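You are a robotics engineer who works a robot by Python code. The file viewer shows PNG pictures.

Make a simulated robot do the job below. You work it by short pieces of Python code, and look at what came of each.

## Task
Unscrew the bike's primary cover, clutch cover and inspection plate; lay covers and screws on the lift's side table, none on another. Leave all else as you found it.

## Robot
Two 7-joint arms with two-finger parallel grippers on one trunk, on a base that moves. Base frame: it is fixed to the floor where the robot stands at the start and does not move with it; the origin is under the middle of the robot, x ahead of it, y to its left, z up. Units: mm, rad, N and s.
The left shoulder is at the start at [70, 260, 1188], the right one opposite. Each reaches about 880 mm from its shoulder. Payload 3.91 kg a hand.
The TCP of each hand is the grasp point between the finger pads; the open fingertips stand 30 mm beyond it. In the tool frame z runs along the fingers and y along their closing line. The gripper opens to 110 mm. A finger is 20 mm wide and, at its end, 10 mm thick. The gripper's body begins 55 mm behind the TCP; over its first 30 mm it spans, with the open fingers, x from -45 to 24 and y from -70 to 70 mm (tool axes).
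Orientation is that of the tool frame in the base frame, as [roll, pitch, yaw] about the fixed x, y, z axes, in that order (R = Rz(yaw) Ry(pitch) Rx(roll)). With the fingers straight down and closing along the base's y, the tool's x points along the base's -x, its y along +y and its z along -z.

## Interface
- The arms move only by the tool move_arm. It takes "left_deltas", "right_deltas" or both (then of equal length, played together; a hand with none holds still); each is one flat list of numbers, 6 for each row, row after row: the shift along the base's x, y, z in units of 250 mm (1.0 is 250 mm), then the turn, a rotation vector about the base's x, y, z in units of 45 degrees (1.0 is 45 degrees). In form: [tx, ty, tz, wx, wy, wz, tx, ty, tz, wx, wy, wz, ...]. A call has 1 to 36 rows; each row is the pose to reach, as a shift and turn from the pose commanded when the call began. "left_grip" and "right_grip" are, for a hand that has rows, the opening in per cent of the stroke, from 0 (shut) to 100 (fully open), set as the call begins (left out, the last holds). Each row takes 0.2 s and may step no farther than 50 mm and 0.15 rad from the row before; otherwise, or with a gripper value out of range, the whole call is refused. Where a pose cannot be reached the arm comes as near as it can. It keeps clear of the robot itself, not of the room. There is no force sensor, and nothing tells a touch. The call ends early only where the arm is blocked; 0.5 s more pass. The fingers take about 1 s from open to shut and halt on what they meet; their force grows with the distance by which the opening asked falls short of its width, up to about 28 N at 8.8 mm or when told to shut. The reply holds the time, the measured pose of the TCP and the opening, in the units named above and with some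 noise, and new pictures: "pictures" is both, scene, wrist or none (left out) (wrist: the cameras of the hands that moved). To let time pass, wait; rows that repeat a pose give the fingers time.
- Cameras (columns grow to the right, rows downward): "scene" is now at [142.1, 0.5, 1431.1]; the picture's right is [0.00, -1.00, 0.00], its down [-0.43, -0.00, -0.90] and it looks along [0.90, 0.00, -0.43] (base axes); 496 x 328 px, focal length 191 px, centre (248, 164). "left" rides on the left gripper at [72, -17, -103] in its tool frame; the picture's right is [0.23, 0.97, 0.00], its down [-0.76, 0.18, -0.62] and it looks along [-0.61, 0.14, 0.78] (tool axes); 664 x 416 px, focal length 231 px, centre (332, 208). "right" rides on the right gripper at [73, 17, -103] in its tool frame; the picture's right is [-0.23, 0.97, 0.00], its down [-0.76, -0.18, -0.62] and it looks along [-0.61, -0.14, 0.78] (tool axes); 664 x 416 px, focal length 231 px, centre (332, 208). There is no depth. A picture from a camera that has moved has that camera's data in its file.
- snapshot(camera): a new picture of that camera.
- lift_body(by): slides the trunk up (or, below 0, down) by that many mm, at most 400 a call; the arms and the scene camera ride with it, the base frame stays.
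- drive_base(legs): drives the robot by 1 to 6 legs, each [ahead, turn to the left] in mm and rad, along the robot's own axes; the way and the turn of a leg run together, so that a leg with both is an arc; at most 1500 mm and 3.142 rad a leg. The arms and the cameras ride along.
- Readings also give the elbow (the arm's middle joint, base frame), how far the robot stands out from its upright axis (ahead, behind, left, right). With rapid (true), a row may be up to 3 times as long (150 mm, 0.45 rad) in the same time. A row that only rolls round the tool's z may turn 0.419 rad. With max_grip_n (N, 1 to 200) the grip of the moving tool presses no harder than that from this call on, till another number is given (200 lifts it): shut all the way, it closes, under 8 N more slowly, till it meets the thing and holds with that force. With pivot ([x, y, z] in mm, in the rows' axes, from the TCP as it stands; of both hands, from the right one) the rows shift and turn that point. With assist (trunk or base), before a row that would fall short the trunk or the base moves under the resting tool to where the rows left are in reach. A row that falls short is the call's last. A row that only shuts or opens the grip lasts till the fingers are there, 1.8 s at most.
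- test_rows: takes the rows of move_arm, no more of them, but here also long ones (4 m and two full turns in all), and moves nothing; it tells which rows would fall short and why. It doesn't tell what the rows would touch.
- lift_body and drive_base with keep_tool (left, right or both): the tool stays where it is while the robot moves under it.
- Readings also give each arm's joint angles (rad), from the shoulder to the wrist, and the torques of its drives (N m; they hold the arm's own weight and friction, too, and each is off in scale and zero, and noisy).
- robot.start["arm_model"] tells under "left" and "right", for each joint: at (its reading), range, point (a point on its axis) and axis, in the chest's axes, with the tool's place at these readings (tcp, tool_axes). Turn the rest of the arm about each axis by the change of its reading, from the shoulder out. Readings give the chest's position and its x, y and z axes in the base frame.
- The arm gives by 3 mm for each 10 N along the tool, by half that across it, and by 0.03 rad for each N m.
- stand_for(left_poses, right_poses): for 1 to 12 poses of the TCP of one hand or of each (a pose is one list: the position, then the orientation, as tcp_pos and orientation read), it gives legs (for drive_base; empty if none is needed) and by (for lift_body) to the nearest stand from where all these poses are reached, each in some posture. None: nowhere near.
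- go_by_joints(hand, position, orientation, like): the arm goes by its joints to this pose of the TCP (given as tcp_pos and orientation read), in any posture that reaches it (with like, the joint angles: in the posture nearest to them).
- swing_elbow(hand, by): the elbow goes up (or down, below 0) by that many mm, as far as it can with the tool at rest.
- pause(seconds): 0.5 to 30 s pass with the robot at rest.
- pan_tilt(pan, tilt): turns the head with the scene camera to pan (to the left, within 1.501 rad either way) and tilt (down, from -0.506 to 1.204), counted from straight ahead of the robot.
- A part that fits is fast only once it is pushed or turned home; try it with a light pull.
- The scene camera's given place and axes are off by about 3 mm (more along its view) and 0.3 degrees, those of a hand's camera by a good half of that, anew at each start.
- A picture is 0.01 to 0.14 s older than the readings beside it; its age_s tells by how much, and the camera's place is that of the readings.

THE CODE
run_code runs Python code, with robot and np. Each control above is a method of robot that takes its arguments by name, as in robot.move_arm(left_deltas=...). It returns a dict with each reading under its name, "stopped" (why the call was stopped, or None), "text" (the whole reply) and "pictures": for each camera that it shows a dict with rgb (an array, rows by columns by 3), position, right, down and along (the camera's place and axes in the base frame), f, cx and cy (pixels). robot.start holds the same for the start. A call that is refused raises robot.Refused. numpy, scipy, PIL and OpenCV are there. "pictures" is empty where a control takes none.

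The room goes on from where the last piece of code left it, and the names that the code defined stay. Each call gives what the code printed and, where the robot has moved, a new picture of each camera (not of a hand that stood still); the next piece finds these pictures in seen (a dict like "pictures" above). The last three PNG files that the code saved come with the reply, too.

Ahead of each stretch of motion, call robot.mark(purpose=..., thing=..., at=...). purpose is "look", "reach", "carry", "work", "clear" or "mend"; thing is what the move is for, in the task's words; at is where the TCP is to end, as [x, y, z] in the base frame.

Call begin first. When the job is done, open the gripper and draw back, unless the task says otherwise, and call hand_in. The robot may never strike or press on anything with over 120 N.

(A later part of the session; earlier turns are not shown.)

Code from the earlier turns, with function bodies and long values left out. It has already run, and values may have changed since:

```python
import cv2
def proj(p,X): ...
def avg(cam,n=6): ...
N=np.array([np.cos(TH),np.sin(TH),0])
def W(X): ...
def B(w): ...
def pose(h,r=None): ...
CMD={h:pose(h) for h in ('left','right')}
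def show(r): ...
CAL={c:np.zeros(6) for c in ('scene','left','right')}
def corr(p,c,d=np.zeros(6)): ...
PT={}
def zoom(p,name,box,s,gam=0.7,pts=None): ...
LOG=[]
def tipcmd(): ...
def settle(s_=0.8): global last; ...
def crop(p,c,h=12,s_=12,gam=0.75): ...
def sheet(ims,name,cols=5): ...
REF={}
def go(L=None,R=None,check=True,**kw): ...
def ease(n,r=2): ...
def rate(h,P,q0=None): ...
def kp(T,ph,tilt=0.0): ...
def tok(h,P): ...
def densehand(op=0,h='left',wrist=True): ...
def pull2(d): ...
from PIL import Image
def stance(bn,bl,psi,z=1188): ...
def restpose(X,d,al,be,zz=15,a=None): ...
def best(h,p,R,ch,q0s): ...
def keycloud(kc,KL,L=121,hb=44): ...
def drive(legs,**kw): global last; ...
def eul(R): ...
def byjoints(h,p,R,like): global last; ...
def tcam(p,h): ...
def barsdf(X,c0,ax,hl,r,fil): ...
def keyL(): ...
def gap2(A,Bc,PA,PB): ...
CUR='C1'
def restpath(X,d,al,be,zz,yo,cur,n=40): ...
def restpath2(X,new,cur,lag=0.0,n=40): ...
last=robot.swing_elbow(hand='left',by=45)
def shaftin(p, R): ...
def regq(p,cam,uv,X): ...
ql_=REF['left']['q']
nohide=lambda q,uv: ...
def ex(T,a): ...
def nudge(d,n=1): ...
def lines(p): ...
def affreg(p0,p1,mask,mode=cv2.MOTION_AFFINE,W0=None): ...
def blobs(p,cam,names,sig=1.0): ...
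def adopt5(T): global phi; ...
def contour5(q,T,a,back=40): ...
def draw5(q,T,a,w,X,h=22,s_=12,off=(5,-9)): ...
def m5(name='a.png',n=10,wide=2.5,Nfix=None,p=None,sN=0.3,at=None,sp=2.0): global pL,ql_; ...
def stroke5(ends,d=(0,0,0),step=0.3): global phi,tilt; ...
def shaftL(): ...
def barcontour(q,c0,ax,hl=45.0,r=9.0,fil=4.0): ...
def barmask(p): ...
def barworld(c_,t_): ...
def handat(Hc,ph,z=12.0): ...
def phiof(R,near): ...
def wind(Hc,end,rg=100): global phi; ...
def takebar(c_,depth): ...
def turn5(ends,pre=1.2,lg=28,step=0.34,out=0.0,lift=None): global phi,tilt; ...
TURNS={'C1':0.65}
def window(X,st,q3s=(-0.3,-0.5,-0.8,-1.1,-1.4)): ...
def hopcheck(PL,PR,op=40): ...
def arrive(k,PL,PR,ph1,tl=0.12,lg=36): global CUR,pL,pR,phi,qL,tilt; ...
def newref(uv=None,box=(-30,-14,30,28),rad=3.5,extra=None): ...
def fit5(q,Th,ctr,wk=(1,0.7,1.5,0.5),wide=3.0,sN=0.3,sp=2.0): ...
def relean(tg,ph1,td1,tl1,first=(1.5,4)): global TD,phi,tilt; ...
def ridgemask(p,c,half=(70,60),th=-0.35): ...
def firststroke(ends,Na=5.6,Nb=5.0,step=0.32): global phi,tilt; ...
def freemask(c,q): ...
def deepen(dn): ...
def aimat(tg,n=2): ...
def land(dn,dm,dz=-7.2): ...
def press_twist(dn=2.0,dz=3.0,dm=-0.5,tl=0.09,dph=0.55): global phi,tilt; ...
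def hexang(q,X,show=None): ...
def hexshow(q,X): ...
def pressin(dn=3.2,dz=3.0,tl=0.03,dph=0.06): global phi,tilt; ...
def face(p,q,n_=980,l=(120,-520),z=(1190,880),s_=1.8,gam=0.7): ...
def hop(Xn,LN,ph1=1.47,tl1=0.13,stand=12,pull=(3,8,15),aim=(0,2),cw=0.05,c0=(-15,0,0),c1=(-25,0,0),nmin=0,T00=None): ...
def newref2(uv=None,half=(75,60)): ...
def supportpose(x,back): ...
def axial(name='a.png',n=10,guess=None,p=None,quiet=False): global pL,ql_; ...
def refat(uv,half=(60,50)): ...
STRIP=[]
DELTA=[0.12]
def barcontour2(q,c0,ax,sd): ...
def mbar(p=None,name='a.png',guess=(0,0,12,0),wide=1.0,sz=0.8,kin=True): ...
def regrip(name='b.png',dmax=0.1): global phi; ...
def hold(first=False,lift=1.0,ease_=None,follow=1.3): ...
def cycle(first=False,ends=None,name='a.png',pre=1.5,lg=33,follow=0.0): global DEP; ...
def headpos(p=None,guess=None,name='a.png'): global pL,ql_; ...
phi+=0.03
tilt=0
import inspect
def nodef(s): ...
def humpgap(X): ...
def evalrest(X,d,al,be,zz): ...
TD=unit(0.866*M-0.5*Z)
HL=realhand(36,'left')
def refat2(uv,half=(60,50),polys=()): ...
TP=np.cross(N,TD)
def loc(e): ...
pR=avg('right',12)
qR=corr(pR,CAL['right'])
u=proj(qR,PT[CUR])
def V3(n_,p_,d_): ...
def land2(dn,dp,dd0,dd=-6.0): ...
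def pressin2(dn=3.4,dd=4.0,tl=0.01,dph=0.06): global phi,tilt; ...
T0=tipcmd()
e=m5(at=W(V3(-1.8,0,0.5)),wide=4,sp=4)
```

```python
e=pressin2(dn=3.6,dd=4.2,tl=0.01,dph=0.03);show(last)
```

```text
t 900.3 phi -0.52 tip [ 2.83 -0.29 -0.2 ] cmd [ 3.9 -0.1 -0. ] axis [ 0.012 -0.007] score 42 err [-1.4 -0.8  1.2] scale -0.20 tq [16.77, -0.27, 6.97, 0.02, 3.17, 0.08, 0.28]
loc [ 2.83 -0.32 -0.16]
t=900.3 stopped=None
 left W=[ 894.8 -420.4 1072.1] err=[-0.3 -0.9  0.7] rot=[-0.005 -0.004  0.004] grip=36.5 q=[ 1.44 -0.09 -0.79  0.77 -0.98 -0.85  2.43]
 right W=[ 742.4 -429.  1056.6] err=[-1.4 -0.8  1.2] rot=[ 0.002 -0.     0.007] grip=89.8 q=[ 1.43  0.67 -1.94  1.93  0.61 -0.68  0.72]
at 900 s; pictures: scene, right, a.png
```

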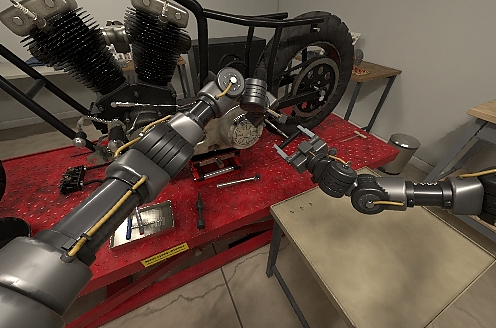

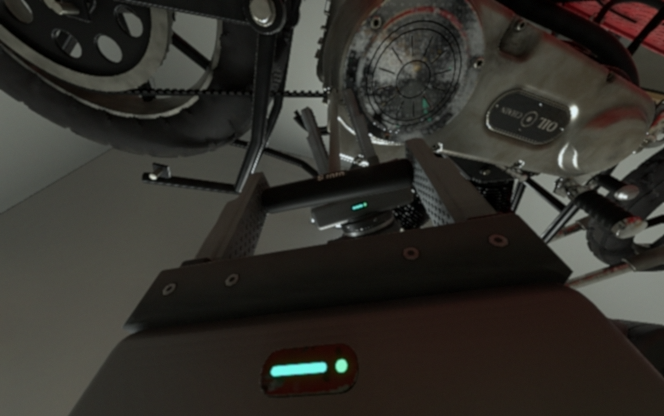

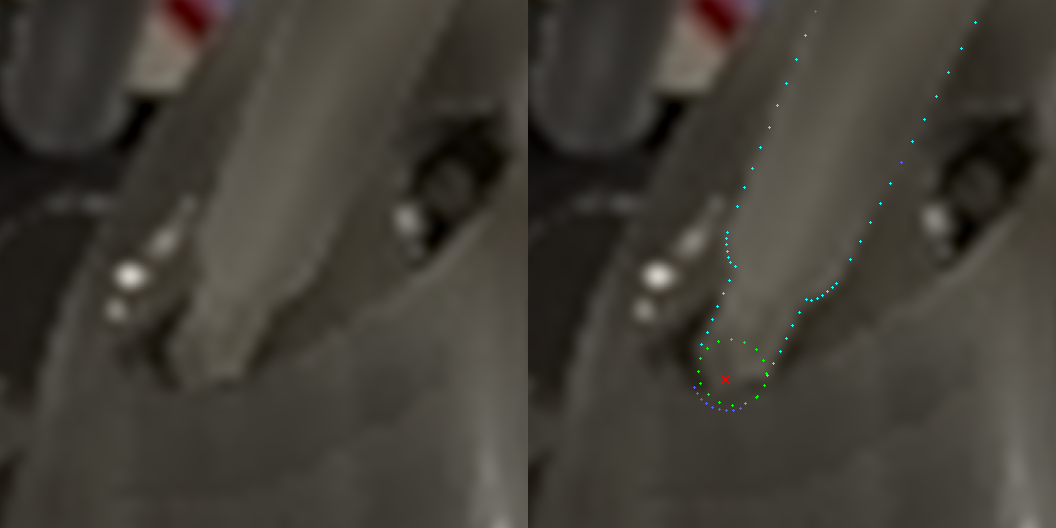

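```python
PT['P7']=PT['P7'].copy();x=shaftL();pl0,Rl=CMD['left'];pn=pl0+x[1]*Rl[:,1]+(x[2]-18)*Rl[:,2]
T0=tipcmd();X=PT[CUR];p0=phi
P=[kp(T0+(X+4.8*N-T0)*min(1,2*t),p0+(-1.55-p0)*t,0) for t in ease(6,1)]
print(W(pn-pl0).round(1),humpgap(W(pn+HL@Rl.T)).min(),min(gap2(densehand(36,'left'),densehand(90,'right'),[(pn,Rl)],[kp(X+4.8*N,a,0) for a in np.arange(-4.3,-0.4,0.1)])))
go(R=P,L=[(pl0+(pn-pl0)*t,Rl) for t in ease(6,1)],rapid=True,quiet=True);phi=-1.55;tilt=0;TURNS[CUR]=(p0-phi)/2/np.pi;settle(0.5);show(last)
pR=avg('right',14);qR=corr(pR,CAL['right']);print(W(qR['position']));Image.fromarray(face(pR,qR,l=(-200,-500),z=(1160,860),s_=3.2)).save('b.png');pRear2=pR
e=m5(at=[3,0,0],wide=3,sp=3,sN=1.5)
```

```text
shaft in left tool [ 0.   6.6 17.5] [-0.882  0.014  0.471] tip is 85 ahead
[-0.2  5.4 -3.7] 6.607652622637602 5
t=903.2 stopped=None
 left W=[ 894.2 -413.7 1067.4] err=[-0.6  0.4 -0.3] rot=[-0.005 -0.004  0.004] grip=36.5 q=[ 1.41 -0.08 -0.79  0.81 -0.99 -0.86  2.44]
 right W=[ 742.2 -428.2 1056.5] err=[-2.5 -1.2  1. ] rot=[0.005 0.005 0.002] grip=89.8 q=[ 1.54  0.63 -2.13  1.92  0.72 -0.71 -0.25]
[ 638.997 -502.153 1039.705]
weak match 0.05462707209872407
t 903.2 phi -1.55 tip [ 2.77 -0.39 -0.44] cmd [ 4.8 -0.   0. ] axis [ 0.008 -0.005] score 23 err [-2.5 -1.2  1. ] scale 0.80 tq [17.65, -1.78, 7.28, -0.9, 3.37, 0.22, 0.25]
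at 903 s; pictures: scene, right, left, b.png, a.png
```

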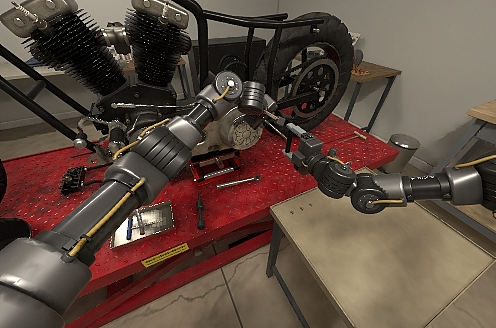

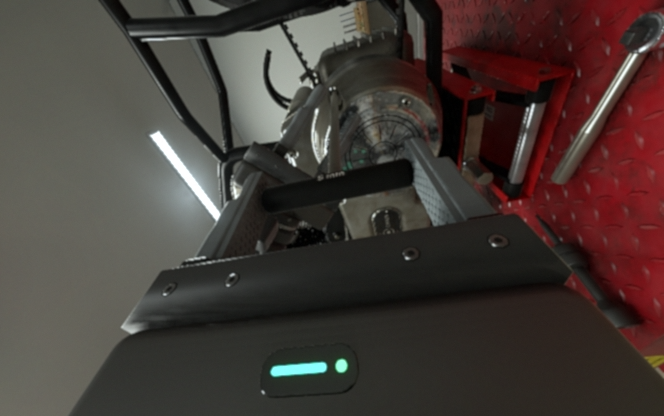

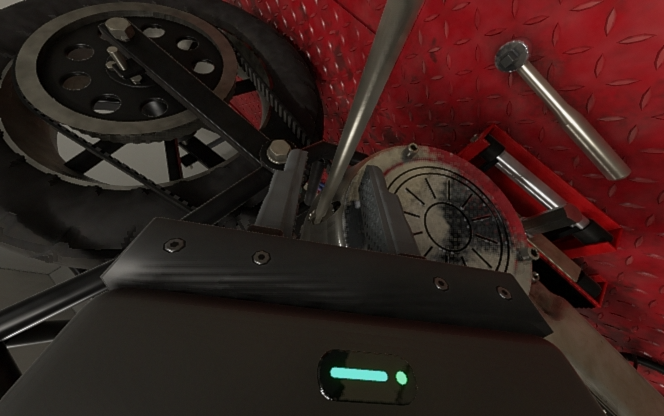

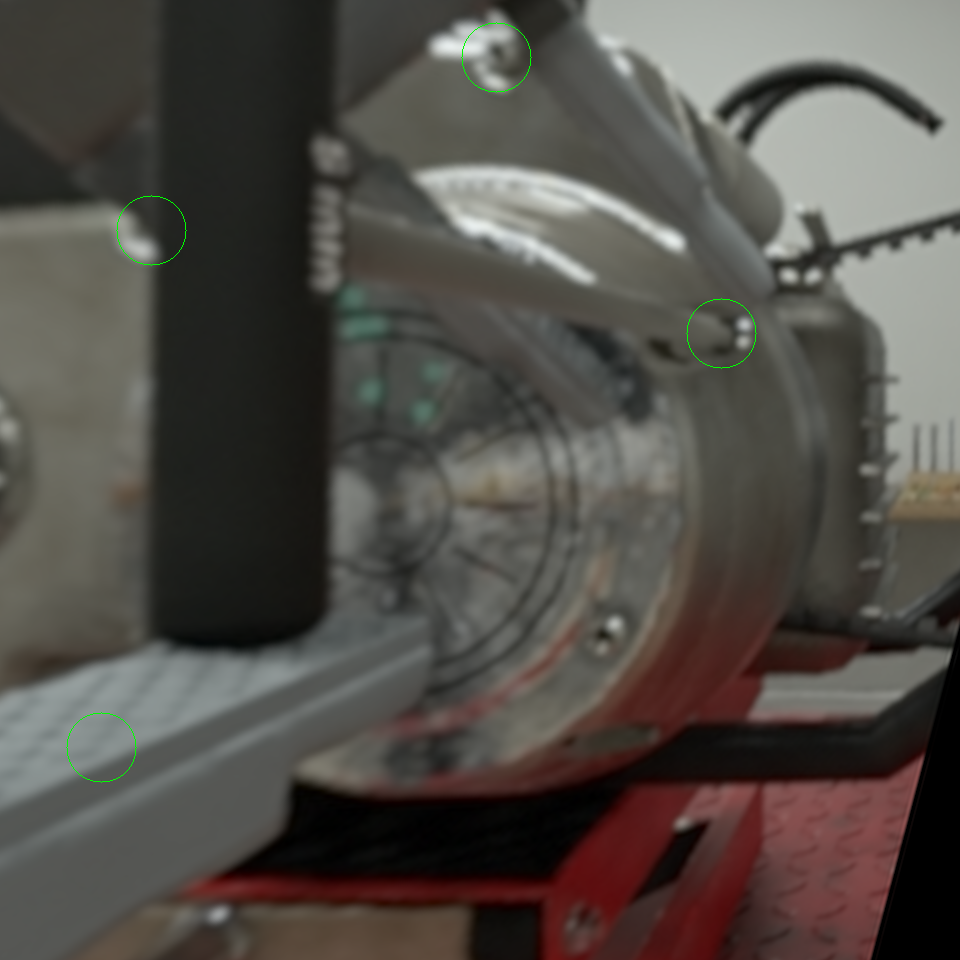

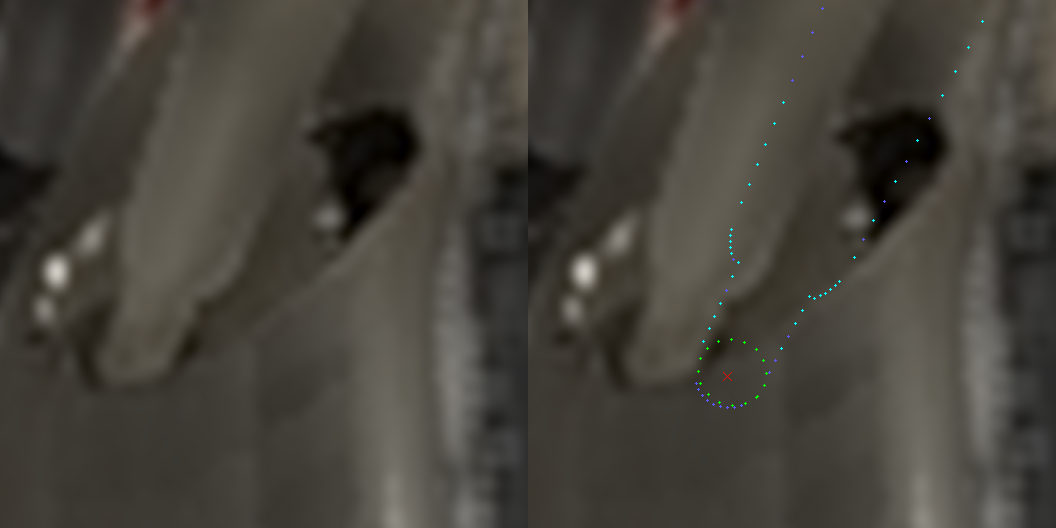

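```python
T0=tipcmd();p0=phi
for end in (-4.45,-4.4,-4.3,-4.2,-4.1):
    P=[kp(T0-1.0*t*N,p0+(end-p0)*t,0) for t in ease(10,1)]
    if tok('right',P): break
print(end,rate('right',P));go(R=P,rapid=True,quiet=True);phi=end;TURNS[CUR]+=(p0-end)/2/np.pi;settle(0.5);show(last)
pOld=REF['left']['p'];pL=avg('left',14);qL=corr(pL,CAL['left']);u=proj(qL,PT[CUR]);print(u);zoom(pL,'a.png',(int(u[0])-20,int(u[1])-35,int(u[0])+40,int(u[1])+15),16,pts=[u])
m=np.zeros((416,664),bool);m[208:232,305:345]=1;m[208:222,318:336]=0
f_,x,cc=affreg(pOld,pL,m,W0=np.array([-6.5,0.]));print(f_(np.array([323.5,224.1])),x,cc)
```

```text
-4.45 {'n': 10, 'err': np.float64(0.0), 'marg': np.float64(0.0), 'travel': np.float64(2.8), 'maxstep': np.float64(0.33), 'q': array([ 1.77,  0.43, -2.57,  1.9 ,  1.  , -0.83, -3.  ])}
t=906.2 stopped=None
 left W=[ 894.6 -413.3 1069.3] err=[-0.3  0.7  1.6] rot=[-0.005 -0.004  0.004] grip=36.5 q=[ 1.42 -0.08 -0.78  0.8  -1.   -0.86  2.44]
 right W=[ 740.4 -423.5 1055.6] err=[-3.3  0.3 -1. ] rot=[-0.     0.005  0.006] grip=89.8 q=[ 1.77  0.46 -2.54  1.92  0.97 -0.82 -3.  ]
[317.341 221.104]
[315.537 224.303] [-8.137  0.371 -8.747 -4.519] 0.24156399414479313
at 906 s; pictures: scene, right, a.png
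```

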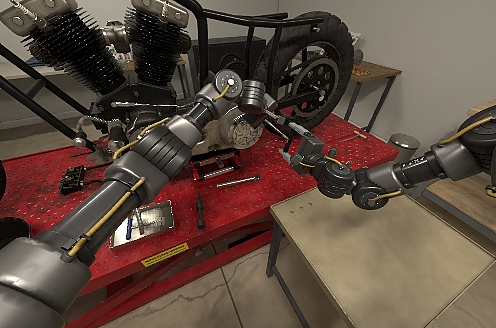

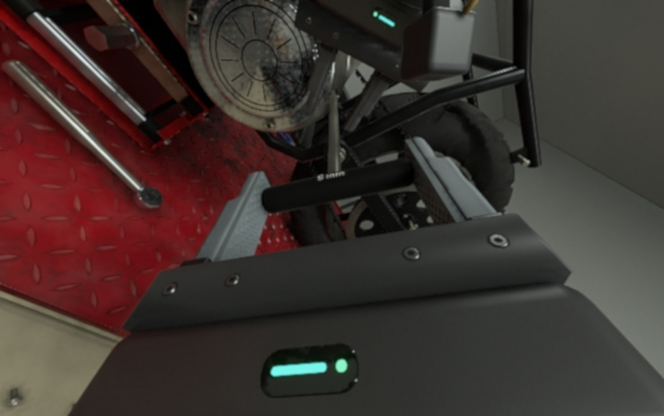

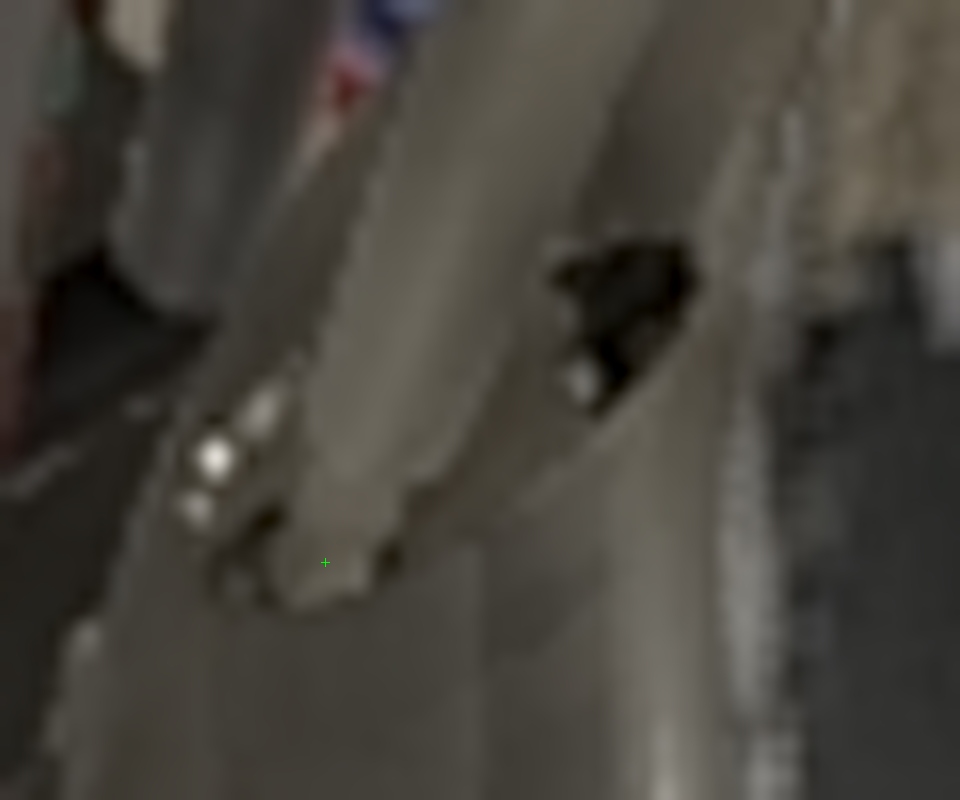

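```python
handat.__defaults__=(19.0,)
POLY=[[(336,200),(346,196),(346,240),(305,236),(311,229),(331,222)],[(402,160),(430,148),(480,170),(505,215),(505,255),(432,250),(420,215)]]
refat2((316.9,222.7),polys=POLY);DEP=axial(guess=1.7,p=pL);x=shaftL()
DEP=1.7
cycle(True)
```

```text
ref shift [-0.4  1.6]
mask 7145
t 906.2 turns 0.63 tip [1.55 0.12 2.58] score 46 cmdN 3.8 errR [-3.3  0.3 -1. ] grips 36.5 89.8
shaft in left tool [ 0.   0.7 17.6] [-0.882  0.01   0.471] tip is 84 ahead
shaft in left tool [ 0.   0.7 17.6] [-0.882  0.01   0.471] tip is 84 ahead
 bar [-1.4 -5.2 13.1] turn 0.001 score 38; sag [ 1.1 -3.7] bar [-1.3 -0.  19.7] turn -0.015 score 36;grip 89.1 tip in tool [ -0.1   3.9 252.6] [  0.7   3.2 252.3]
t 918.7 turns 1.63 tip [1.52 0.   4.19] score 46 cmdN 2.6 errR [-2.8 -2.3  0.9] grips 36.5 89.0
phi -4.48 [ 1.8   0.47 -2.56  1.95  0.97 -0.82 -3.03]
at 919 s; pictures: scene, right, b.png, a.png
```

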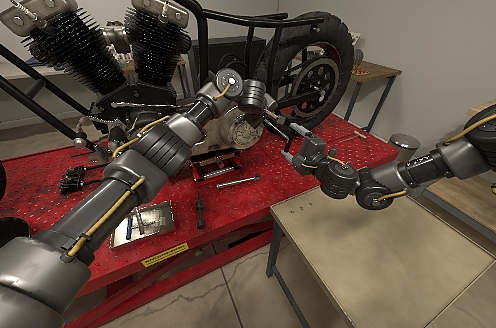

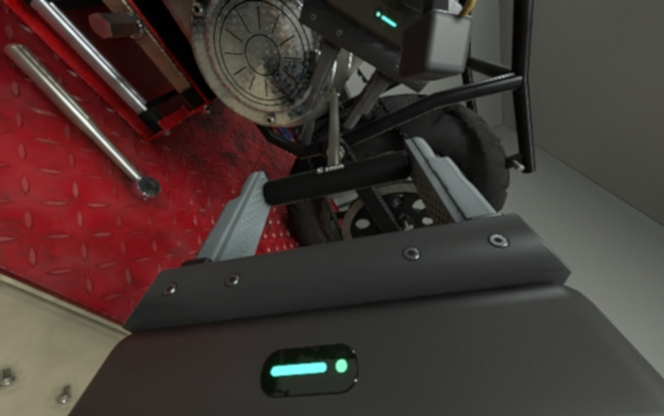

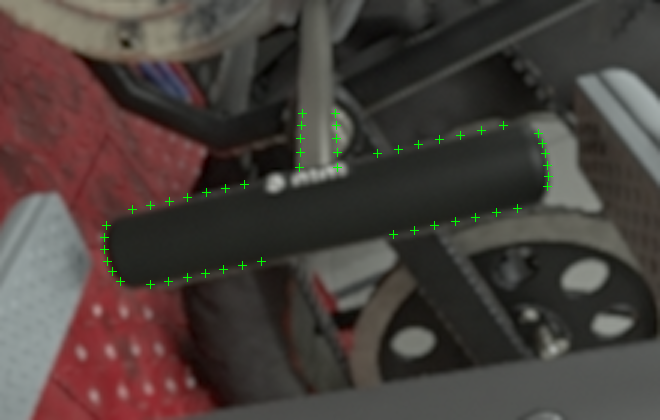

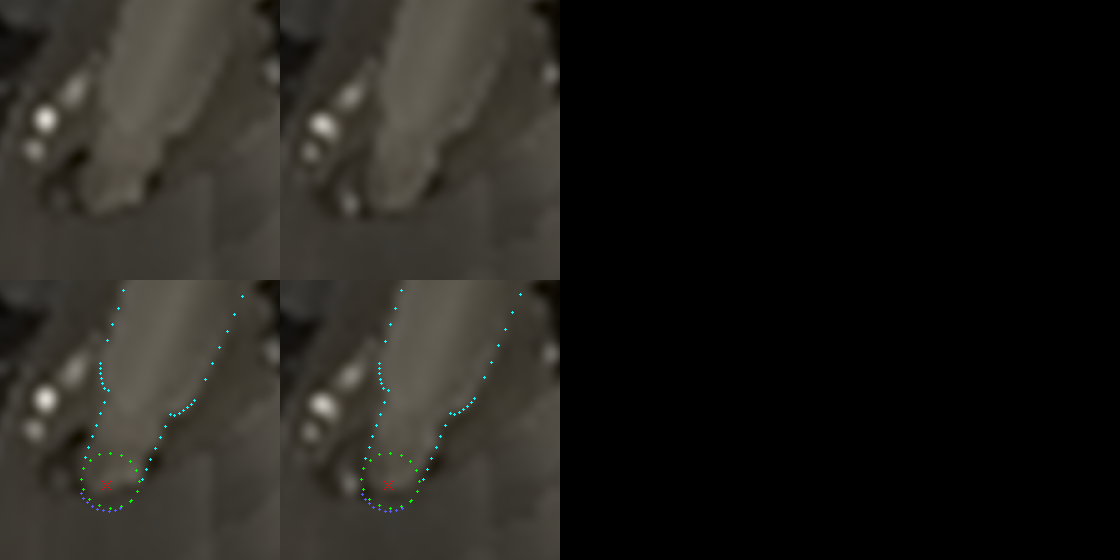

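```python
DEP=0.6
cycle();cycle()
```

```text
bar [ 0.3 -4.4 19.4] turn -0.005 score 31; sag [ 2.3 -2.6] bar [-1.1  0.2 20.2] turn 0.036 score 36;grip 89.3 tip in tool [ -1.8   3.  252.6] [ -1.    1.5 252.7]
TEXT: ['right hand out of reach, approached as far as the arm can: row 21 (row 21: joint 3, 7 at its end (1 is at the shoulder); short by 1.0 mm and 0.07 rad)']
t 931.7 turns 2.63 tip [0.24 0.12 3.67] score 45 cmdN 1.5 errR [-2.6 -1.1  1.8] grips 36.6 89.3
phi -4.52 [ 1.79  0.47 -2.56  1.95  0.99 -0.82 -3.03]
 bar [-1.2 -2.5 18.2] turn 0.046 score 35; sag [ 0.1 -1.2] bar [ 1.6  4.3 15.1] turn -0.034 score 30;grip 89.5 tip in tool [ -1.5  -4.1 252.6] [ -0.5   0.5 252.4]
weak match 0.8067664481946192
t 945.8 turns 3.64 tip [-1.22  0.74  3.87] score 43 cmdN 1.1 errR [-1.  -0.8  2.2] grips 36.5 89.4
phi -4.53 [ 1.78  0.48 -2.56  1.94  0.99 -0.79 -3.02]
at 946 s; pictures: scene, b.png, a.png
```

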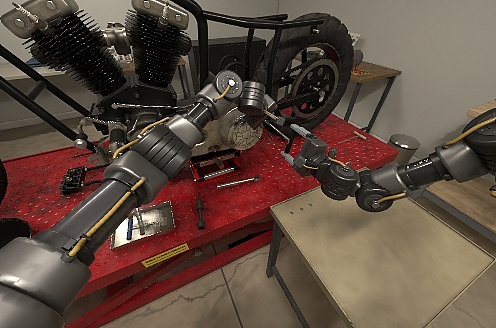

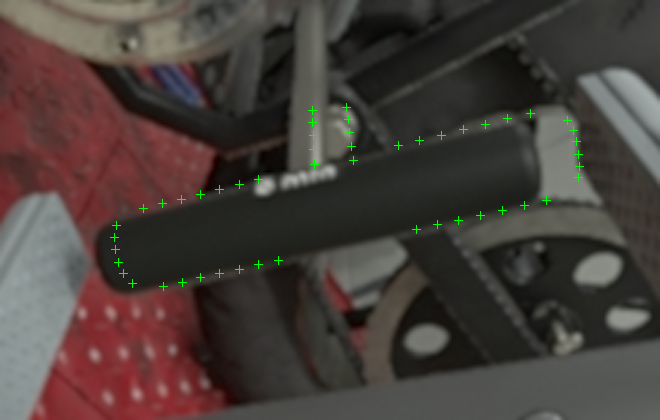

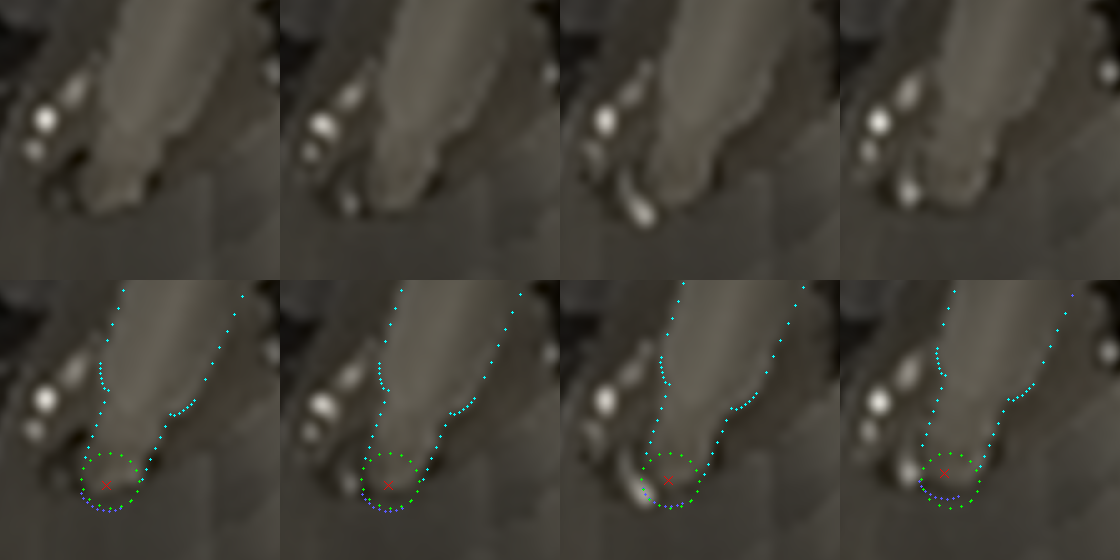

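```python
src=inspect.getsource(mbar).replace("out.append((sc(x),x))","out.append((sc(x)-((x[2]-g[2])/1.2)**2-((x[0]-g[0])**2+(x[1]-g[1])**2)/10*pw,x))").replace("sz=0.8,kin=True","sz=0.4,kin=True,pw=1.0").replace("c[:3]:","c[:6]:")
exec(src);MBARSRC=src
PMIN=[-4.48]
def cycle(first=False,ends=None,name='a.png',pre=1.5,lg=33,follow=0.0):
    global DEP
    hold(first,follow=follow);regrip();e0=max(phi+DELTA[0]-2*np.pi-0.02,PMIN[0])
    turn5(ends or [e0,e0+0.05,e0+0.1,e0+0.15,phi-np.pi],pre=pre,lg=lg,out=0.6);settle(0.5);DEP=axial(name,guess=DEP-1.3);print('phi %.2f'%phi,np.round(last['right_joint angles'],2))
cycle();cycle()
```

```text
bar [ 0.7 -5.7 15.3] turn -0.017 score 30; sag [ 1.5 -4.2] bar [-1.1 -0.  18.3] turn 0.000 score 34;grip 89.4 tip in tool [ -0.8   4.4 252.6] [ -0.1   3.6 252.5]
weak match 0.8481882680942674
t 959.8 turns 4.63 tip [-1.52  0.24  3.95] score 44 cmdN -0.3 errR [-1.5 -3.1 -0.3] grips 36.7 89.4
phi -4.48 [ 1.72  0.54 -2.44  1.96  0.89 -0.78 -3.02]
 bar [-3.3 -3.  17.6] turn 0.001 score 32; sag [-1.8 -2.2] bar [-0.3 -1.9 16.6] turn -0.032 score 35;grip 89.9 tip in tool [  2.2   1.7 252.6] [  2.6   4.6 251. ]
weak match 0.8400325721277722
t 972.8 turns 5.63 tip [-3.8   1.24  0.69] score 41 cmdN -0.6 errR [-0.7 -2.8  1.2] grips 36.5 89.8
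phi -4.48 [ 1.74  0.53 -2.45  1.96  0.89 -0.8  -3.01]
at 973 s; pictures: scene, b.png, a.png
```

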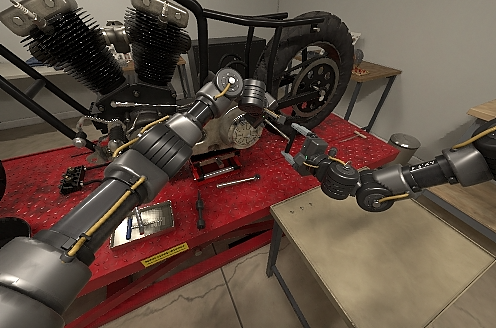

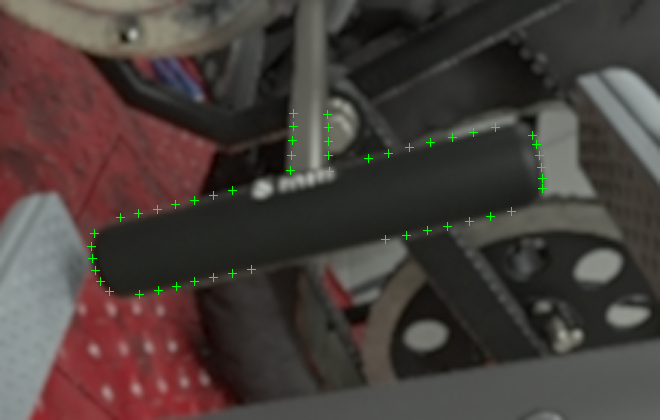

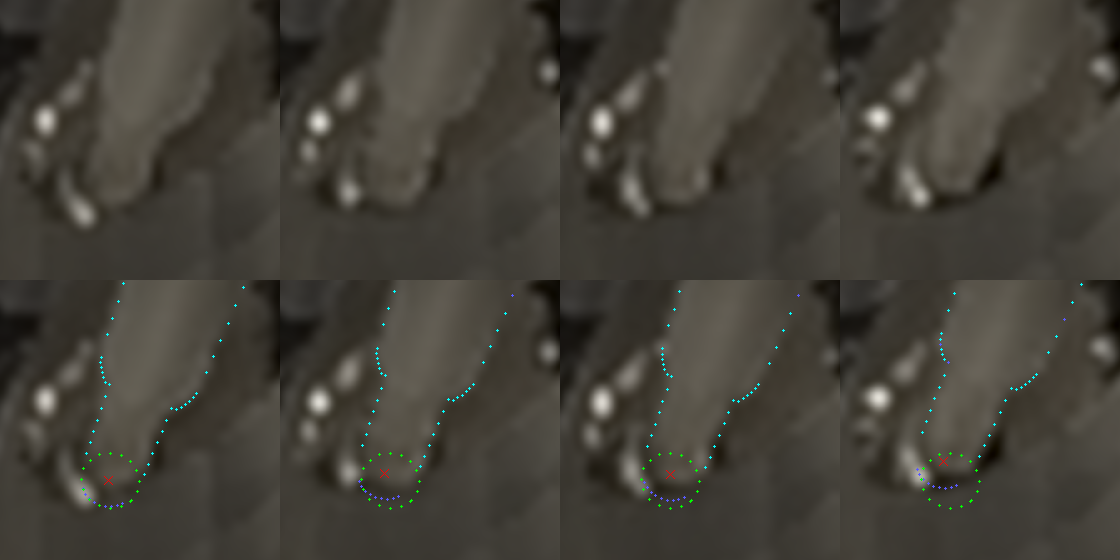

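```python
ims=[]
for l in LOG[-6:]:
    q=l['ql'];u=proj(q,PT[CUR]);im=crop(l['V']['left'],u+[2,-4],11,15);im=(255*(np.clip(im/255*1.8,0,1))**0.9).astype(np.uint8);ims.append(im)
sheet(ims,'a.png',3)
pR=avg('right',14);qR=corr(pR,CAL['right']);u=proj(qR,PT[CUR]);zoom(pR,'c.png',(int(u[0])-25,int(u[1])-20,int(u[0])+25,int(u[1])+25),14,pts=[u])
print(last['right_joint torques'])
```

```text
[17.46, -1.86, 5.6, -1.5, 3.3, 0.12, 0.24]
at 973 s; pictures: a.png, c.png
```

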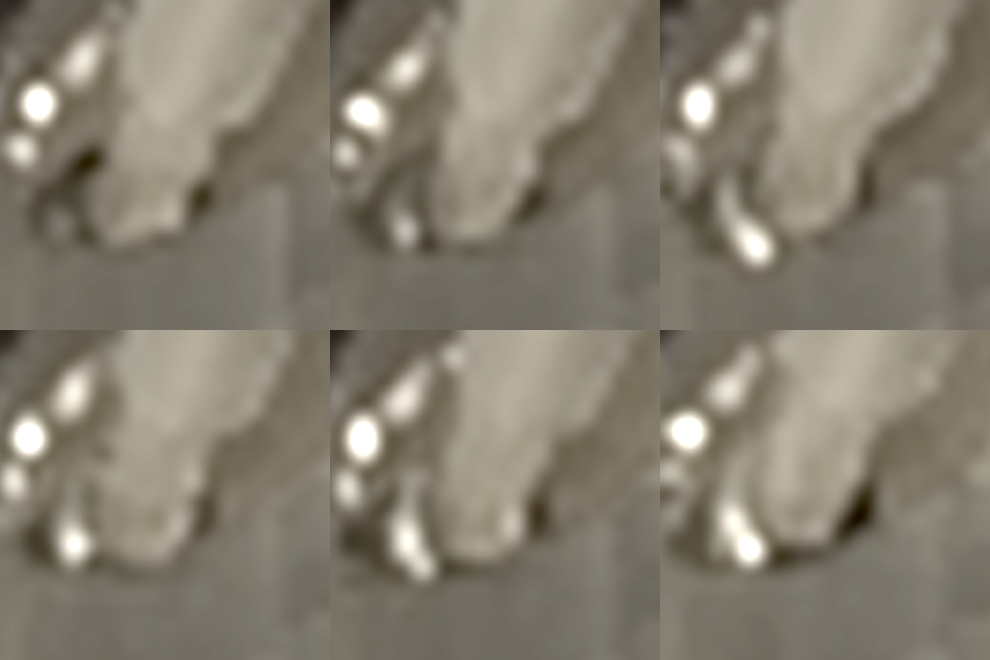

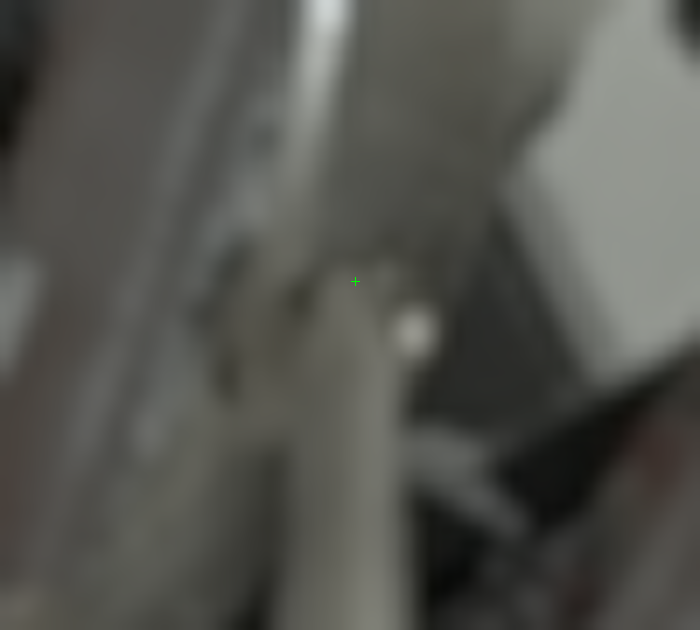

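```python
cycle(pre=2.2)
```

```text
bar [-0.9 -2.3 14.5] turn -0.035 score 34; sag [-0.2 -1.1] bar [ 0.2 -1.2 17.6] turn -0.020 score 37;grip 89.5 tip in tool [  0.4   1.  252.6] [  1.6   1.9 251.3]
t 985.9 turns 6.62 tip [-4.71  0.68  1.33] score 41 cmdN -2.2 errR [-2.  -1.6  1.2] grips 36.3 89.5
phi -4.48 [ 1.76  0.51 -2.51  1.96  0.96 -0.8  -3.02]
at 986 s; pictures: scene, b.png, a.png
```

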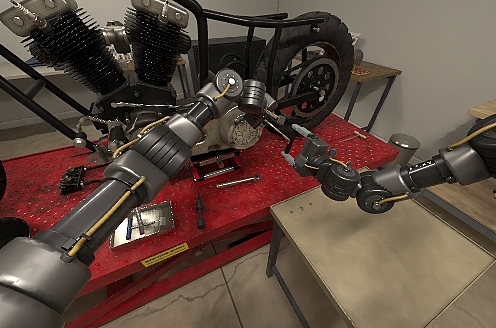

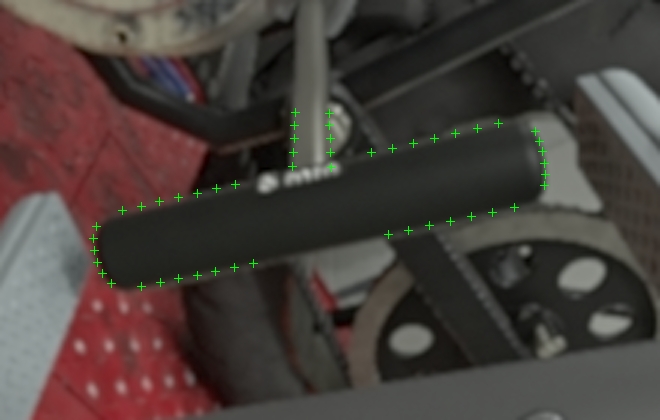

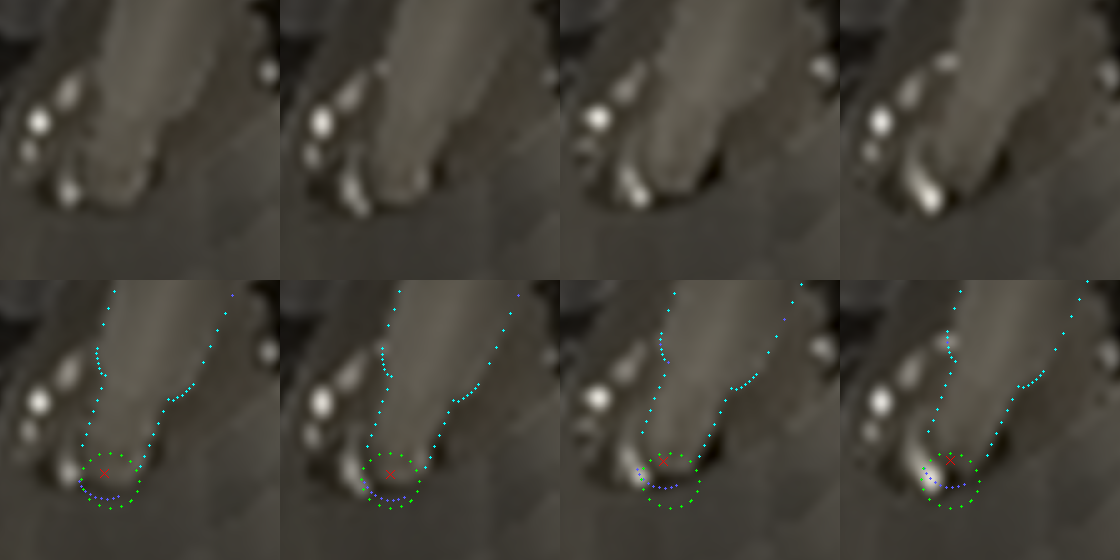

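```python
cycle(pre=2.0);cycle(pre=1.8)
```

```text
bar [-1.2 -1.3 15.8] turn -0.020 score 34; sag [-1.4 -0.3] bar [-2.8 -4.9 20.1] turn -0.035 score 34;grip 89.6 tip in tool [  4.3   3.9 252.6] [  4.6   5.5 251.2]
weak match 0.8305103135735397
t 1001.2 turns 7.62 tip [-6.69  0.85 -2.95] score 40 cmdN -3.3 errR [-1.4 -0.7 -1.1] grips 36.3 89.6
phi -4.48 [ 1.74  0.52 -2.48  1.97  0.92 -0.82 -3.02]
 bar [ 0.8 -0.4 15.9] turn -0.018 score 36; sag [0.7 1.2] bar [-0.1 -1.4 18. ] turn -0.028 score 35;grip 89.2 tip in tool [ -0.9  -1.  252.6] [ -0.2   0.8 251.9]
t 1013.6 turns 8.61 tip [-4.96  1.14  0.88] score 40 cmdN -5.5 errR [ 0.2 -0.6  1.2] grips 36.5 89.2
phi -4.48 [ 1.77  0.48 -2.56  1.96  1.01 -0.8  -3.02]
at 1014 s; pictures: scene, b.png, a.png
```

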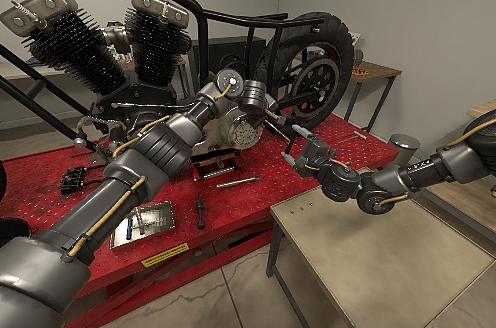

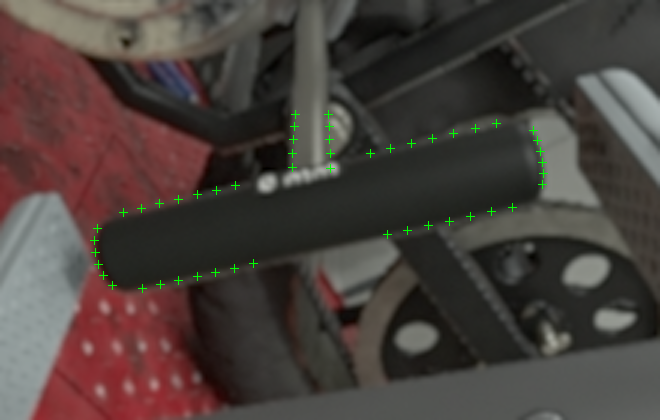

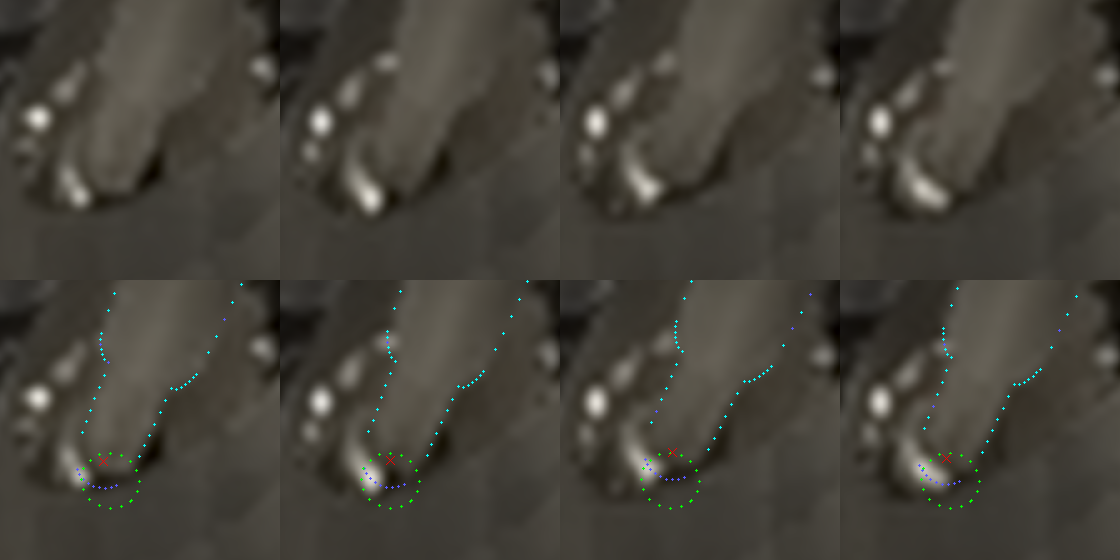

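```python
def hp(w=(25,40,45,15),s_=9):
    global pL,ql_
    pL=avg('left',10);ql_,_=blobs(pL,'left',[]);u=proj(ql_,PT[CUR]);a=np.asarray(pL['rgb'],np.float32)[int(u[1])-w[1]:int(u[1])+w[3],int(u[0])-w[0]+10:int(u[0])+w[2]-10]
    a=(255*np.clip(a/255*1.6,0,1)).astype(np.uint8);STRIP.append(cv2.resize(a,None,fx=s_,fy=s_,interpolation=cv2.INTER_CUBIC));sheet(STRIP[-3:],'a.png',3);print(W(tipcmd()-PT[CUR]).round(1),W(pose('right')[0]-CMD['right'][0]).round(1))
STRIP.clear();hp()
robot.mark(purpose='work',thing='primary cover screw: draw it out on the key',at=[float(x) for x in CMD['right'][0]-30*N])
T0=tipcmd();go(R=[kp(T0+B(d),phi,0) for d in ([-1,0,0],[-3,0,0],[-6,0,0],[-8,0,0])],quiet=True);settle(0.5);hp()
```

```text
[-5.5  0.   0. ] [ 0.2 -0.6  1.2]
[-13.5   0.    0. ] [-0.9 -2.1  0.6]
at 1015 s; pictures: scene, right, a.png
```

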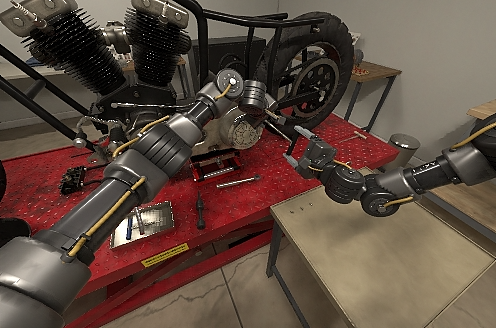

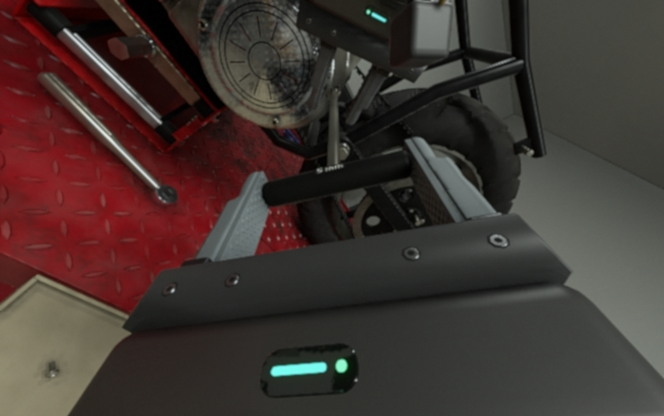

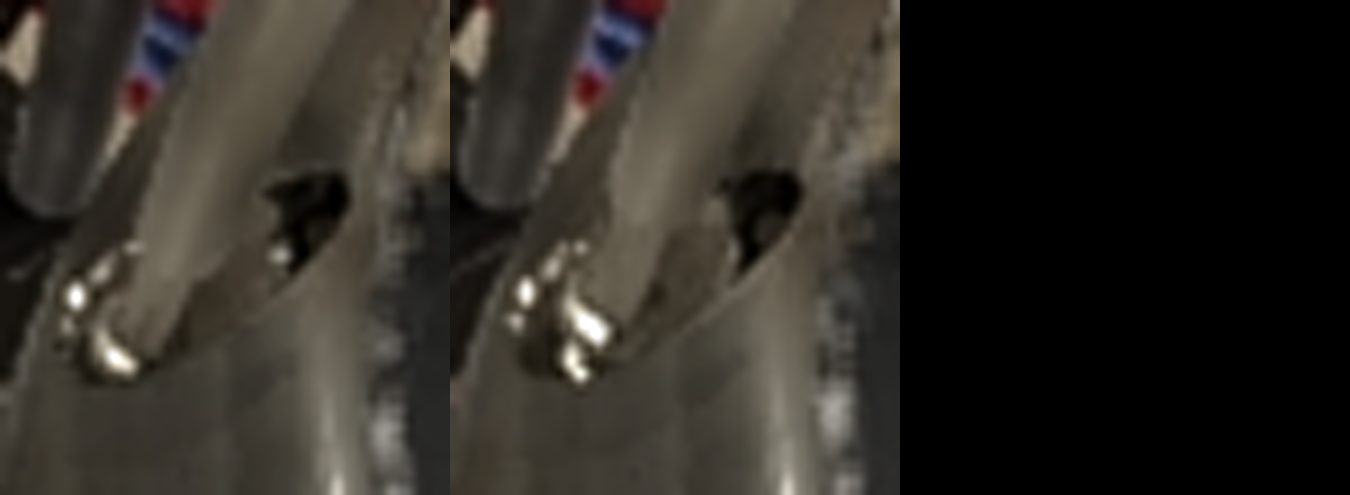

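```python
T0=tipcmd();go(R=[kp(T0+B(d),phi,0) for d in ([-2,0,0],[-6,0,0],[-11,0,0],[-15,-0.3,0.3],[-17,-0.5,0.5])],quiet=True);settle(0.5);hp()
```

```text
right hand would fall short: row 3, 4, 5 (row 3: joint 3, 7 at its end (1 is at the shoulder); short by 5.0 mm and 0.035 rad; another posture of the arm reaches the last pose; with assist the robot looks for a place from which the rows are in reach)
Traceback (most recent call last):
  File "code464", line 1, in <module>
    T0=tipcmd();go(R=[kp(T0+B(d),phi,0) for d in ([-2,0,0],[-6,0,0],[-11,0,0],[-15,-0.3,0.3],[-17,-0.5,0.5])],quiet=True);settle(0.5);hp()
                ~~^^^^^^^^^^^^^^^^^^^^^^^^^^^^^^^^^^^^^^^^^^^^^^^^^^^^^^^^^^^^^^^^^^^^^^^^^^^^^^^^^^^^^^^^^^^^^^^^^^^^^^^
  File "code134", line 11, in go
    if 'every row is in reach' not in t: print(t[:600]);raise RuntimeError('not in reach; nothing moved')
                                                        ^^^^^^^^^^^^^^^^^^^^^^^^^^^^^^^^^^^^^^^^^^^^^^^^^
RuntimeError: not in reach; nothing moved
at 1015 s; pictures: scene
```

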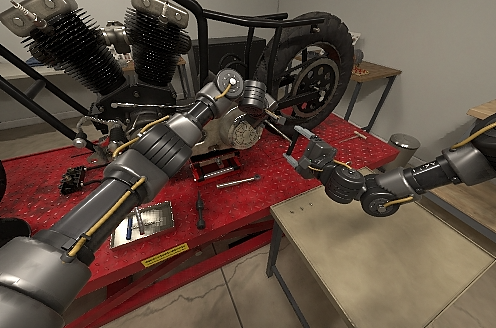

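```python
T0=tipcmd();go(R=[kp(T0+B(d),phi+a,0) for d,a in (([-2,0,0],0.05),([-6,0,0],0.13),([-11,0,0],0.22),([-15,-0.3,0.3],0.29),([-17,-0.5,0.5],0.32))],quiet=True);phi+=0.32;settle(0.5);hp()
```

```text
[-30.5  -0.5   0.5] [ 1.7 -1.3  1.9]
at 1017 s; pictures: scene, right, a.png
```

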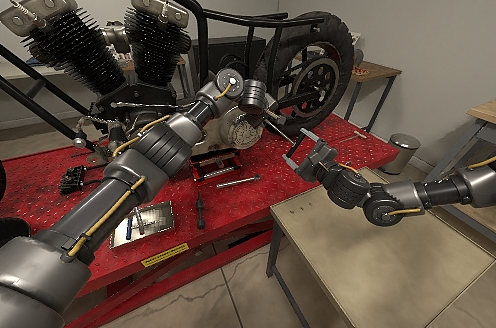

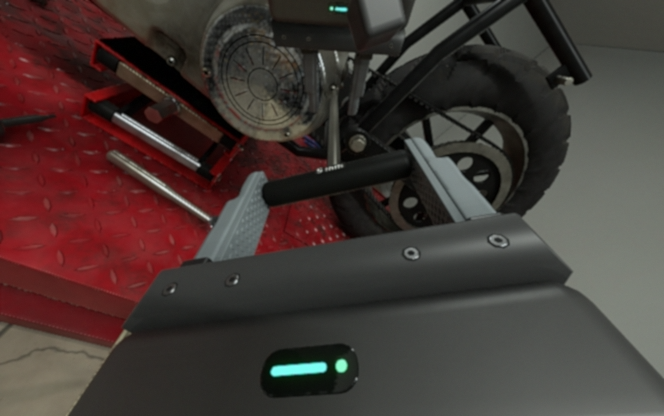

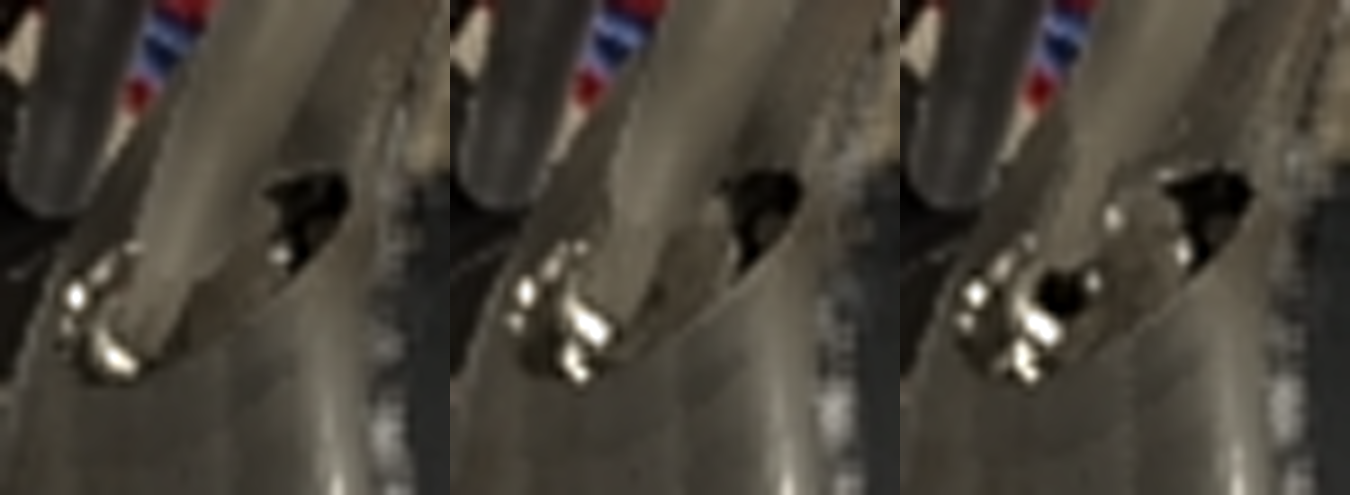

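```python
pL=avg('left',24);ql_,_=blobs(pL,'left',[]);u=proj(ql_,PT[CUR]);print(u)
def zoomg(p,name,box,s_,pts=(),g=1.7,gam=0.9):
    a=np.asarray(p['rgb'],np.float32)[box[1]:box[3],box[0]:box[2]];a=(255*np.clip(a/255*g,0,1)**gam).astype(np.uint8);im=cv2.resize(a,None,fx=s_,fy=s_,interpolation=cv2.INTER_LANCZOS4)
    for v in pts: cv2.drawMarker(im,(int((v[0]-box[0])*s_),int((v[1]-box[1])*s_)),(0,255,0),cv2.MARKER_CROSS,7,1)
    if name: Image.fromarray(im).save(name)
    return im
box=(int(u[0])-15,int(u[1])-32,int(u[0])+33,int(u[1])+12);print(box)
zoomg(pL,'a.png',box,20,pts=[proj(ql_,PT[CUR]+d*N) for d in (0,-10,-20,-30,-40,-50)])
pR=avg('right',24);qR=corr(pR,CAL['right']);u=proj(qR,PT[CUR]);print(u);zoomg(pR,'c.png',(int(u[0])-18,int(u[1])-15,int(u[0])+18,int(u[1])+20),22,pts=[proj(qR,PT[CUR]+d*N) for d in (0,-20,-40)],g=1.4)
print(W(ql_['position']-PT[CUR]),W(qR['position']-PT[CUR]))
```

```text
[318.663 223.74 ]
(303, 191, 351, 235)
[333.566  85.773]
[-202.295   30.532   68.76 ] [-384.857   47.11    57.141]
at 1017 s; pictures: a.png, c.png
```

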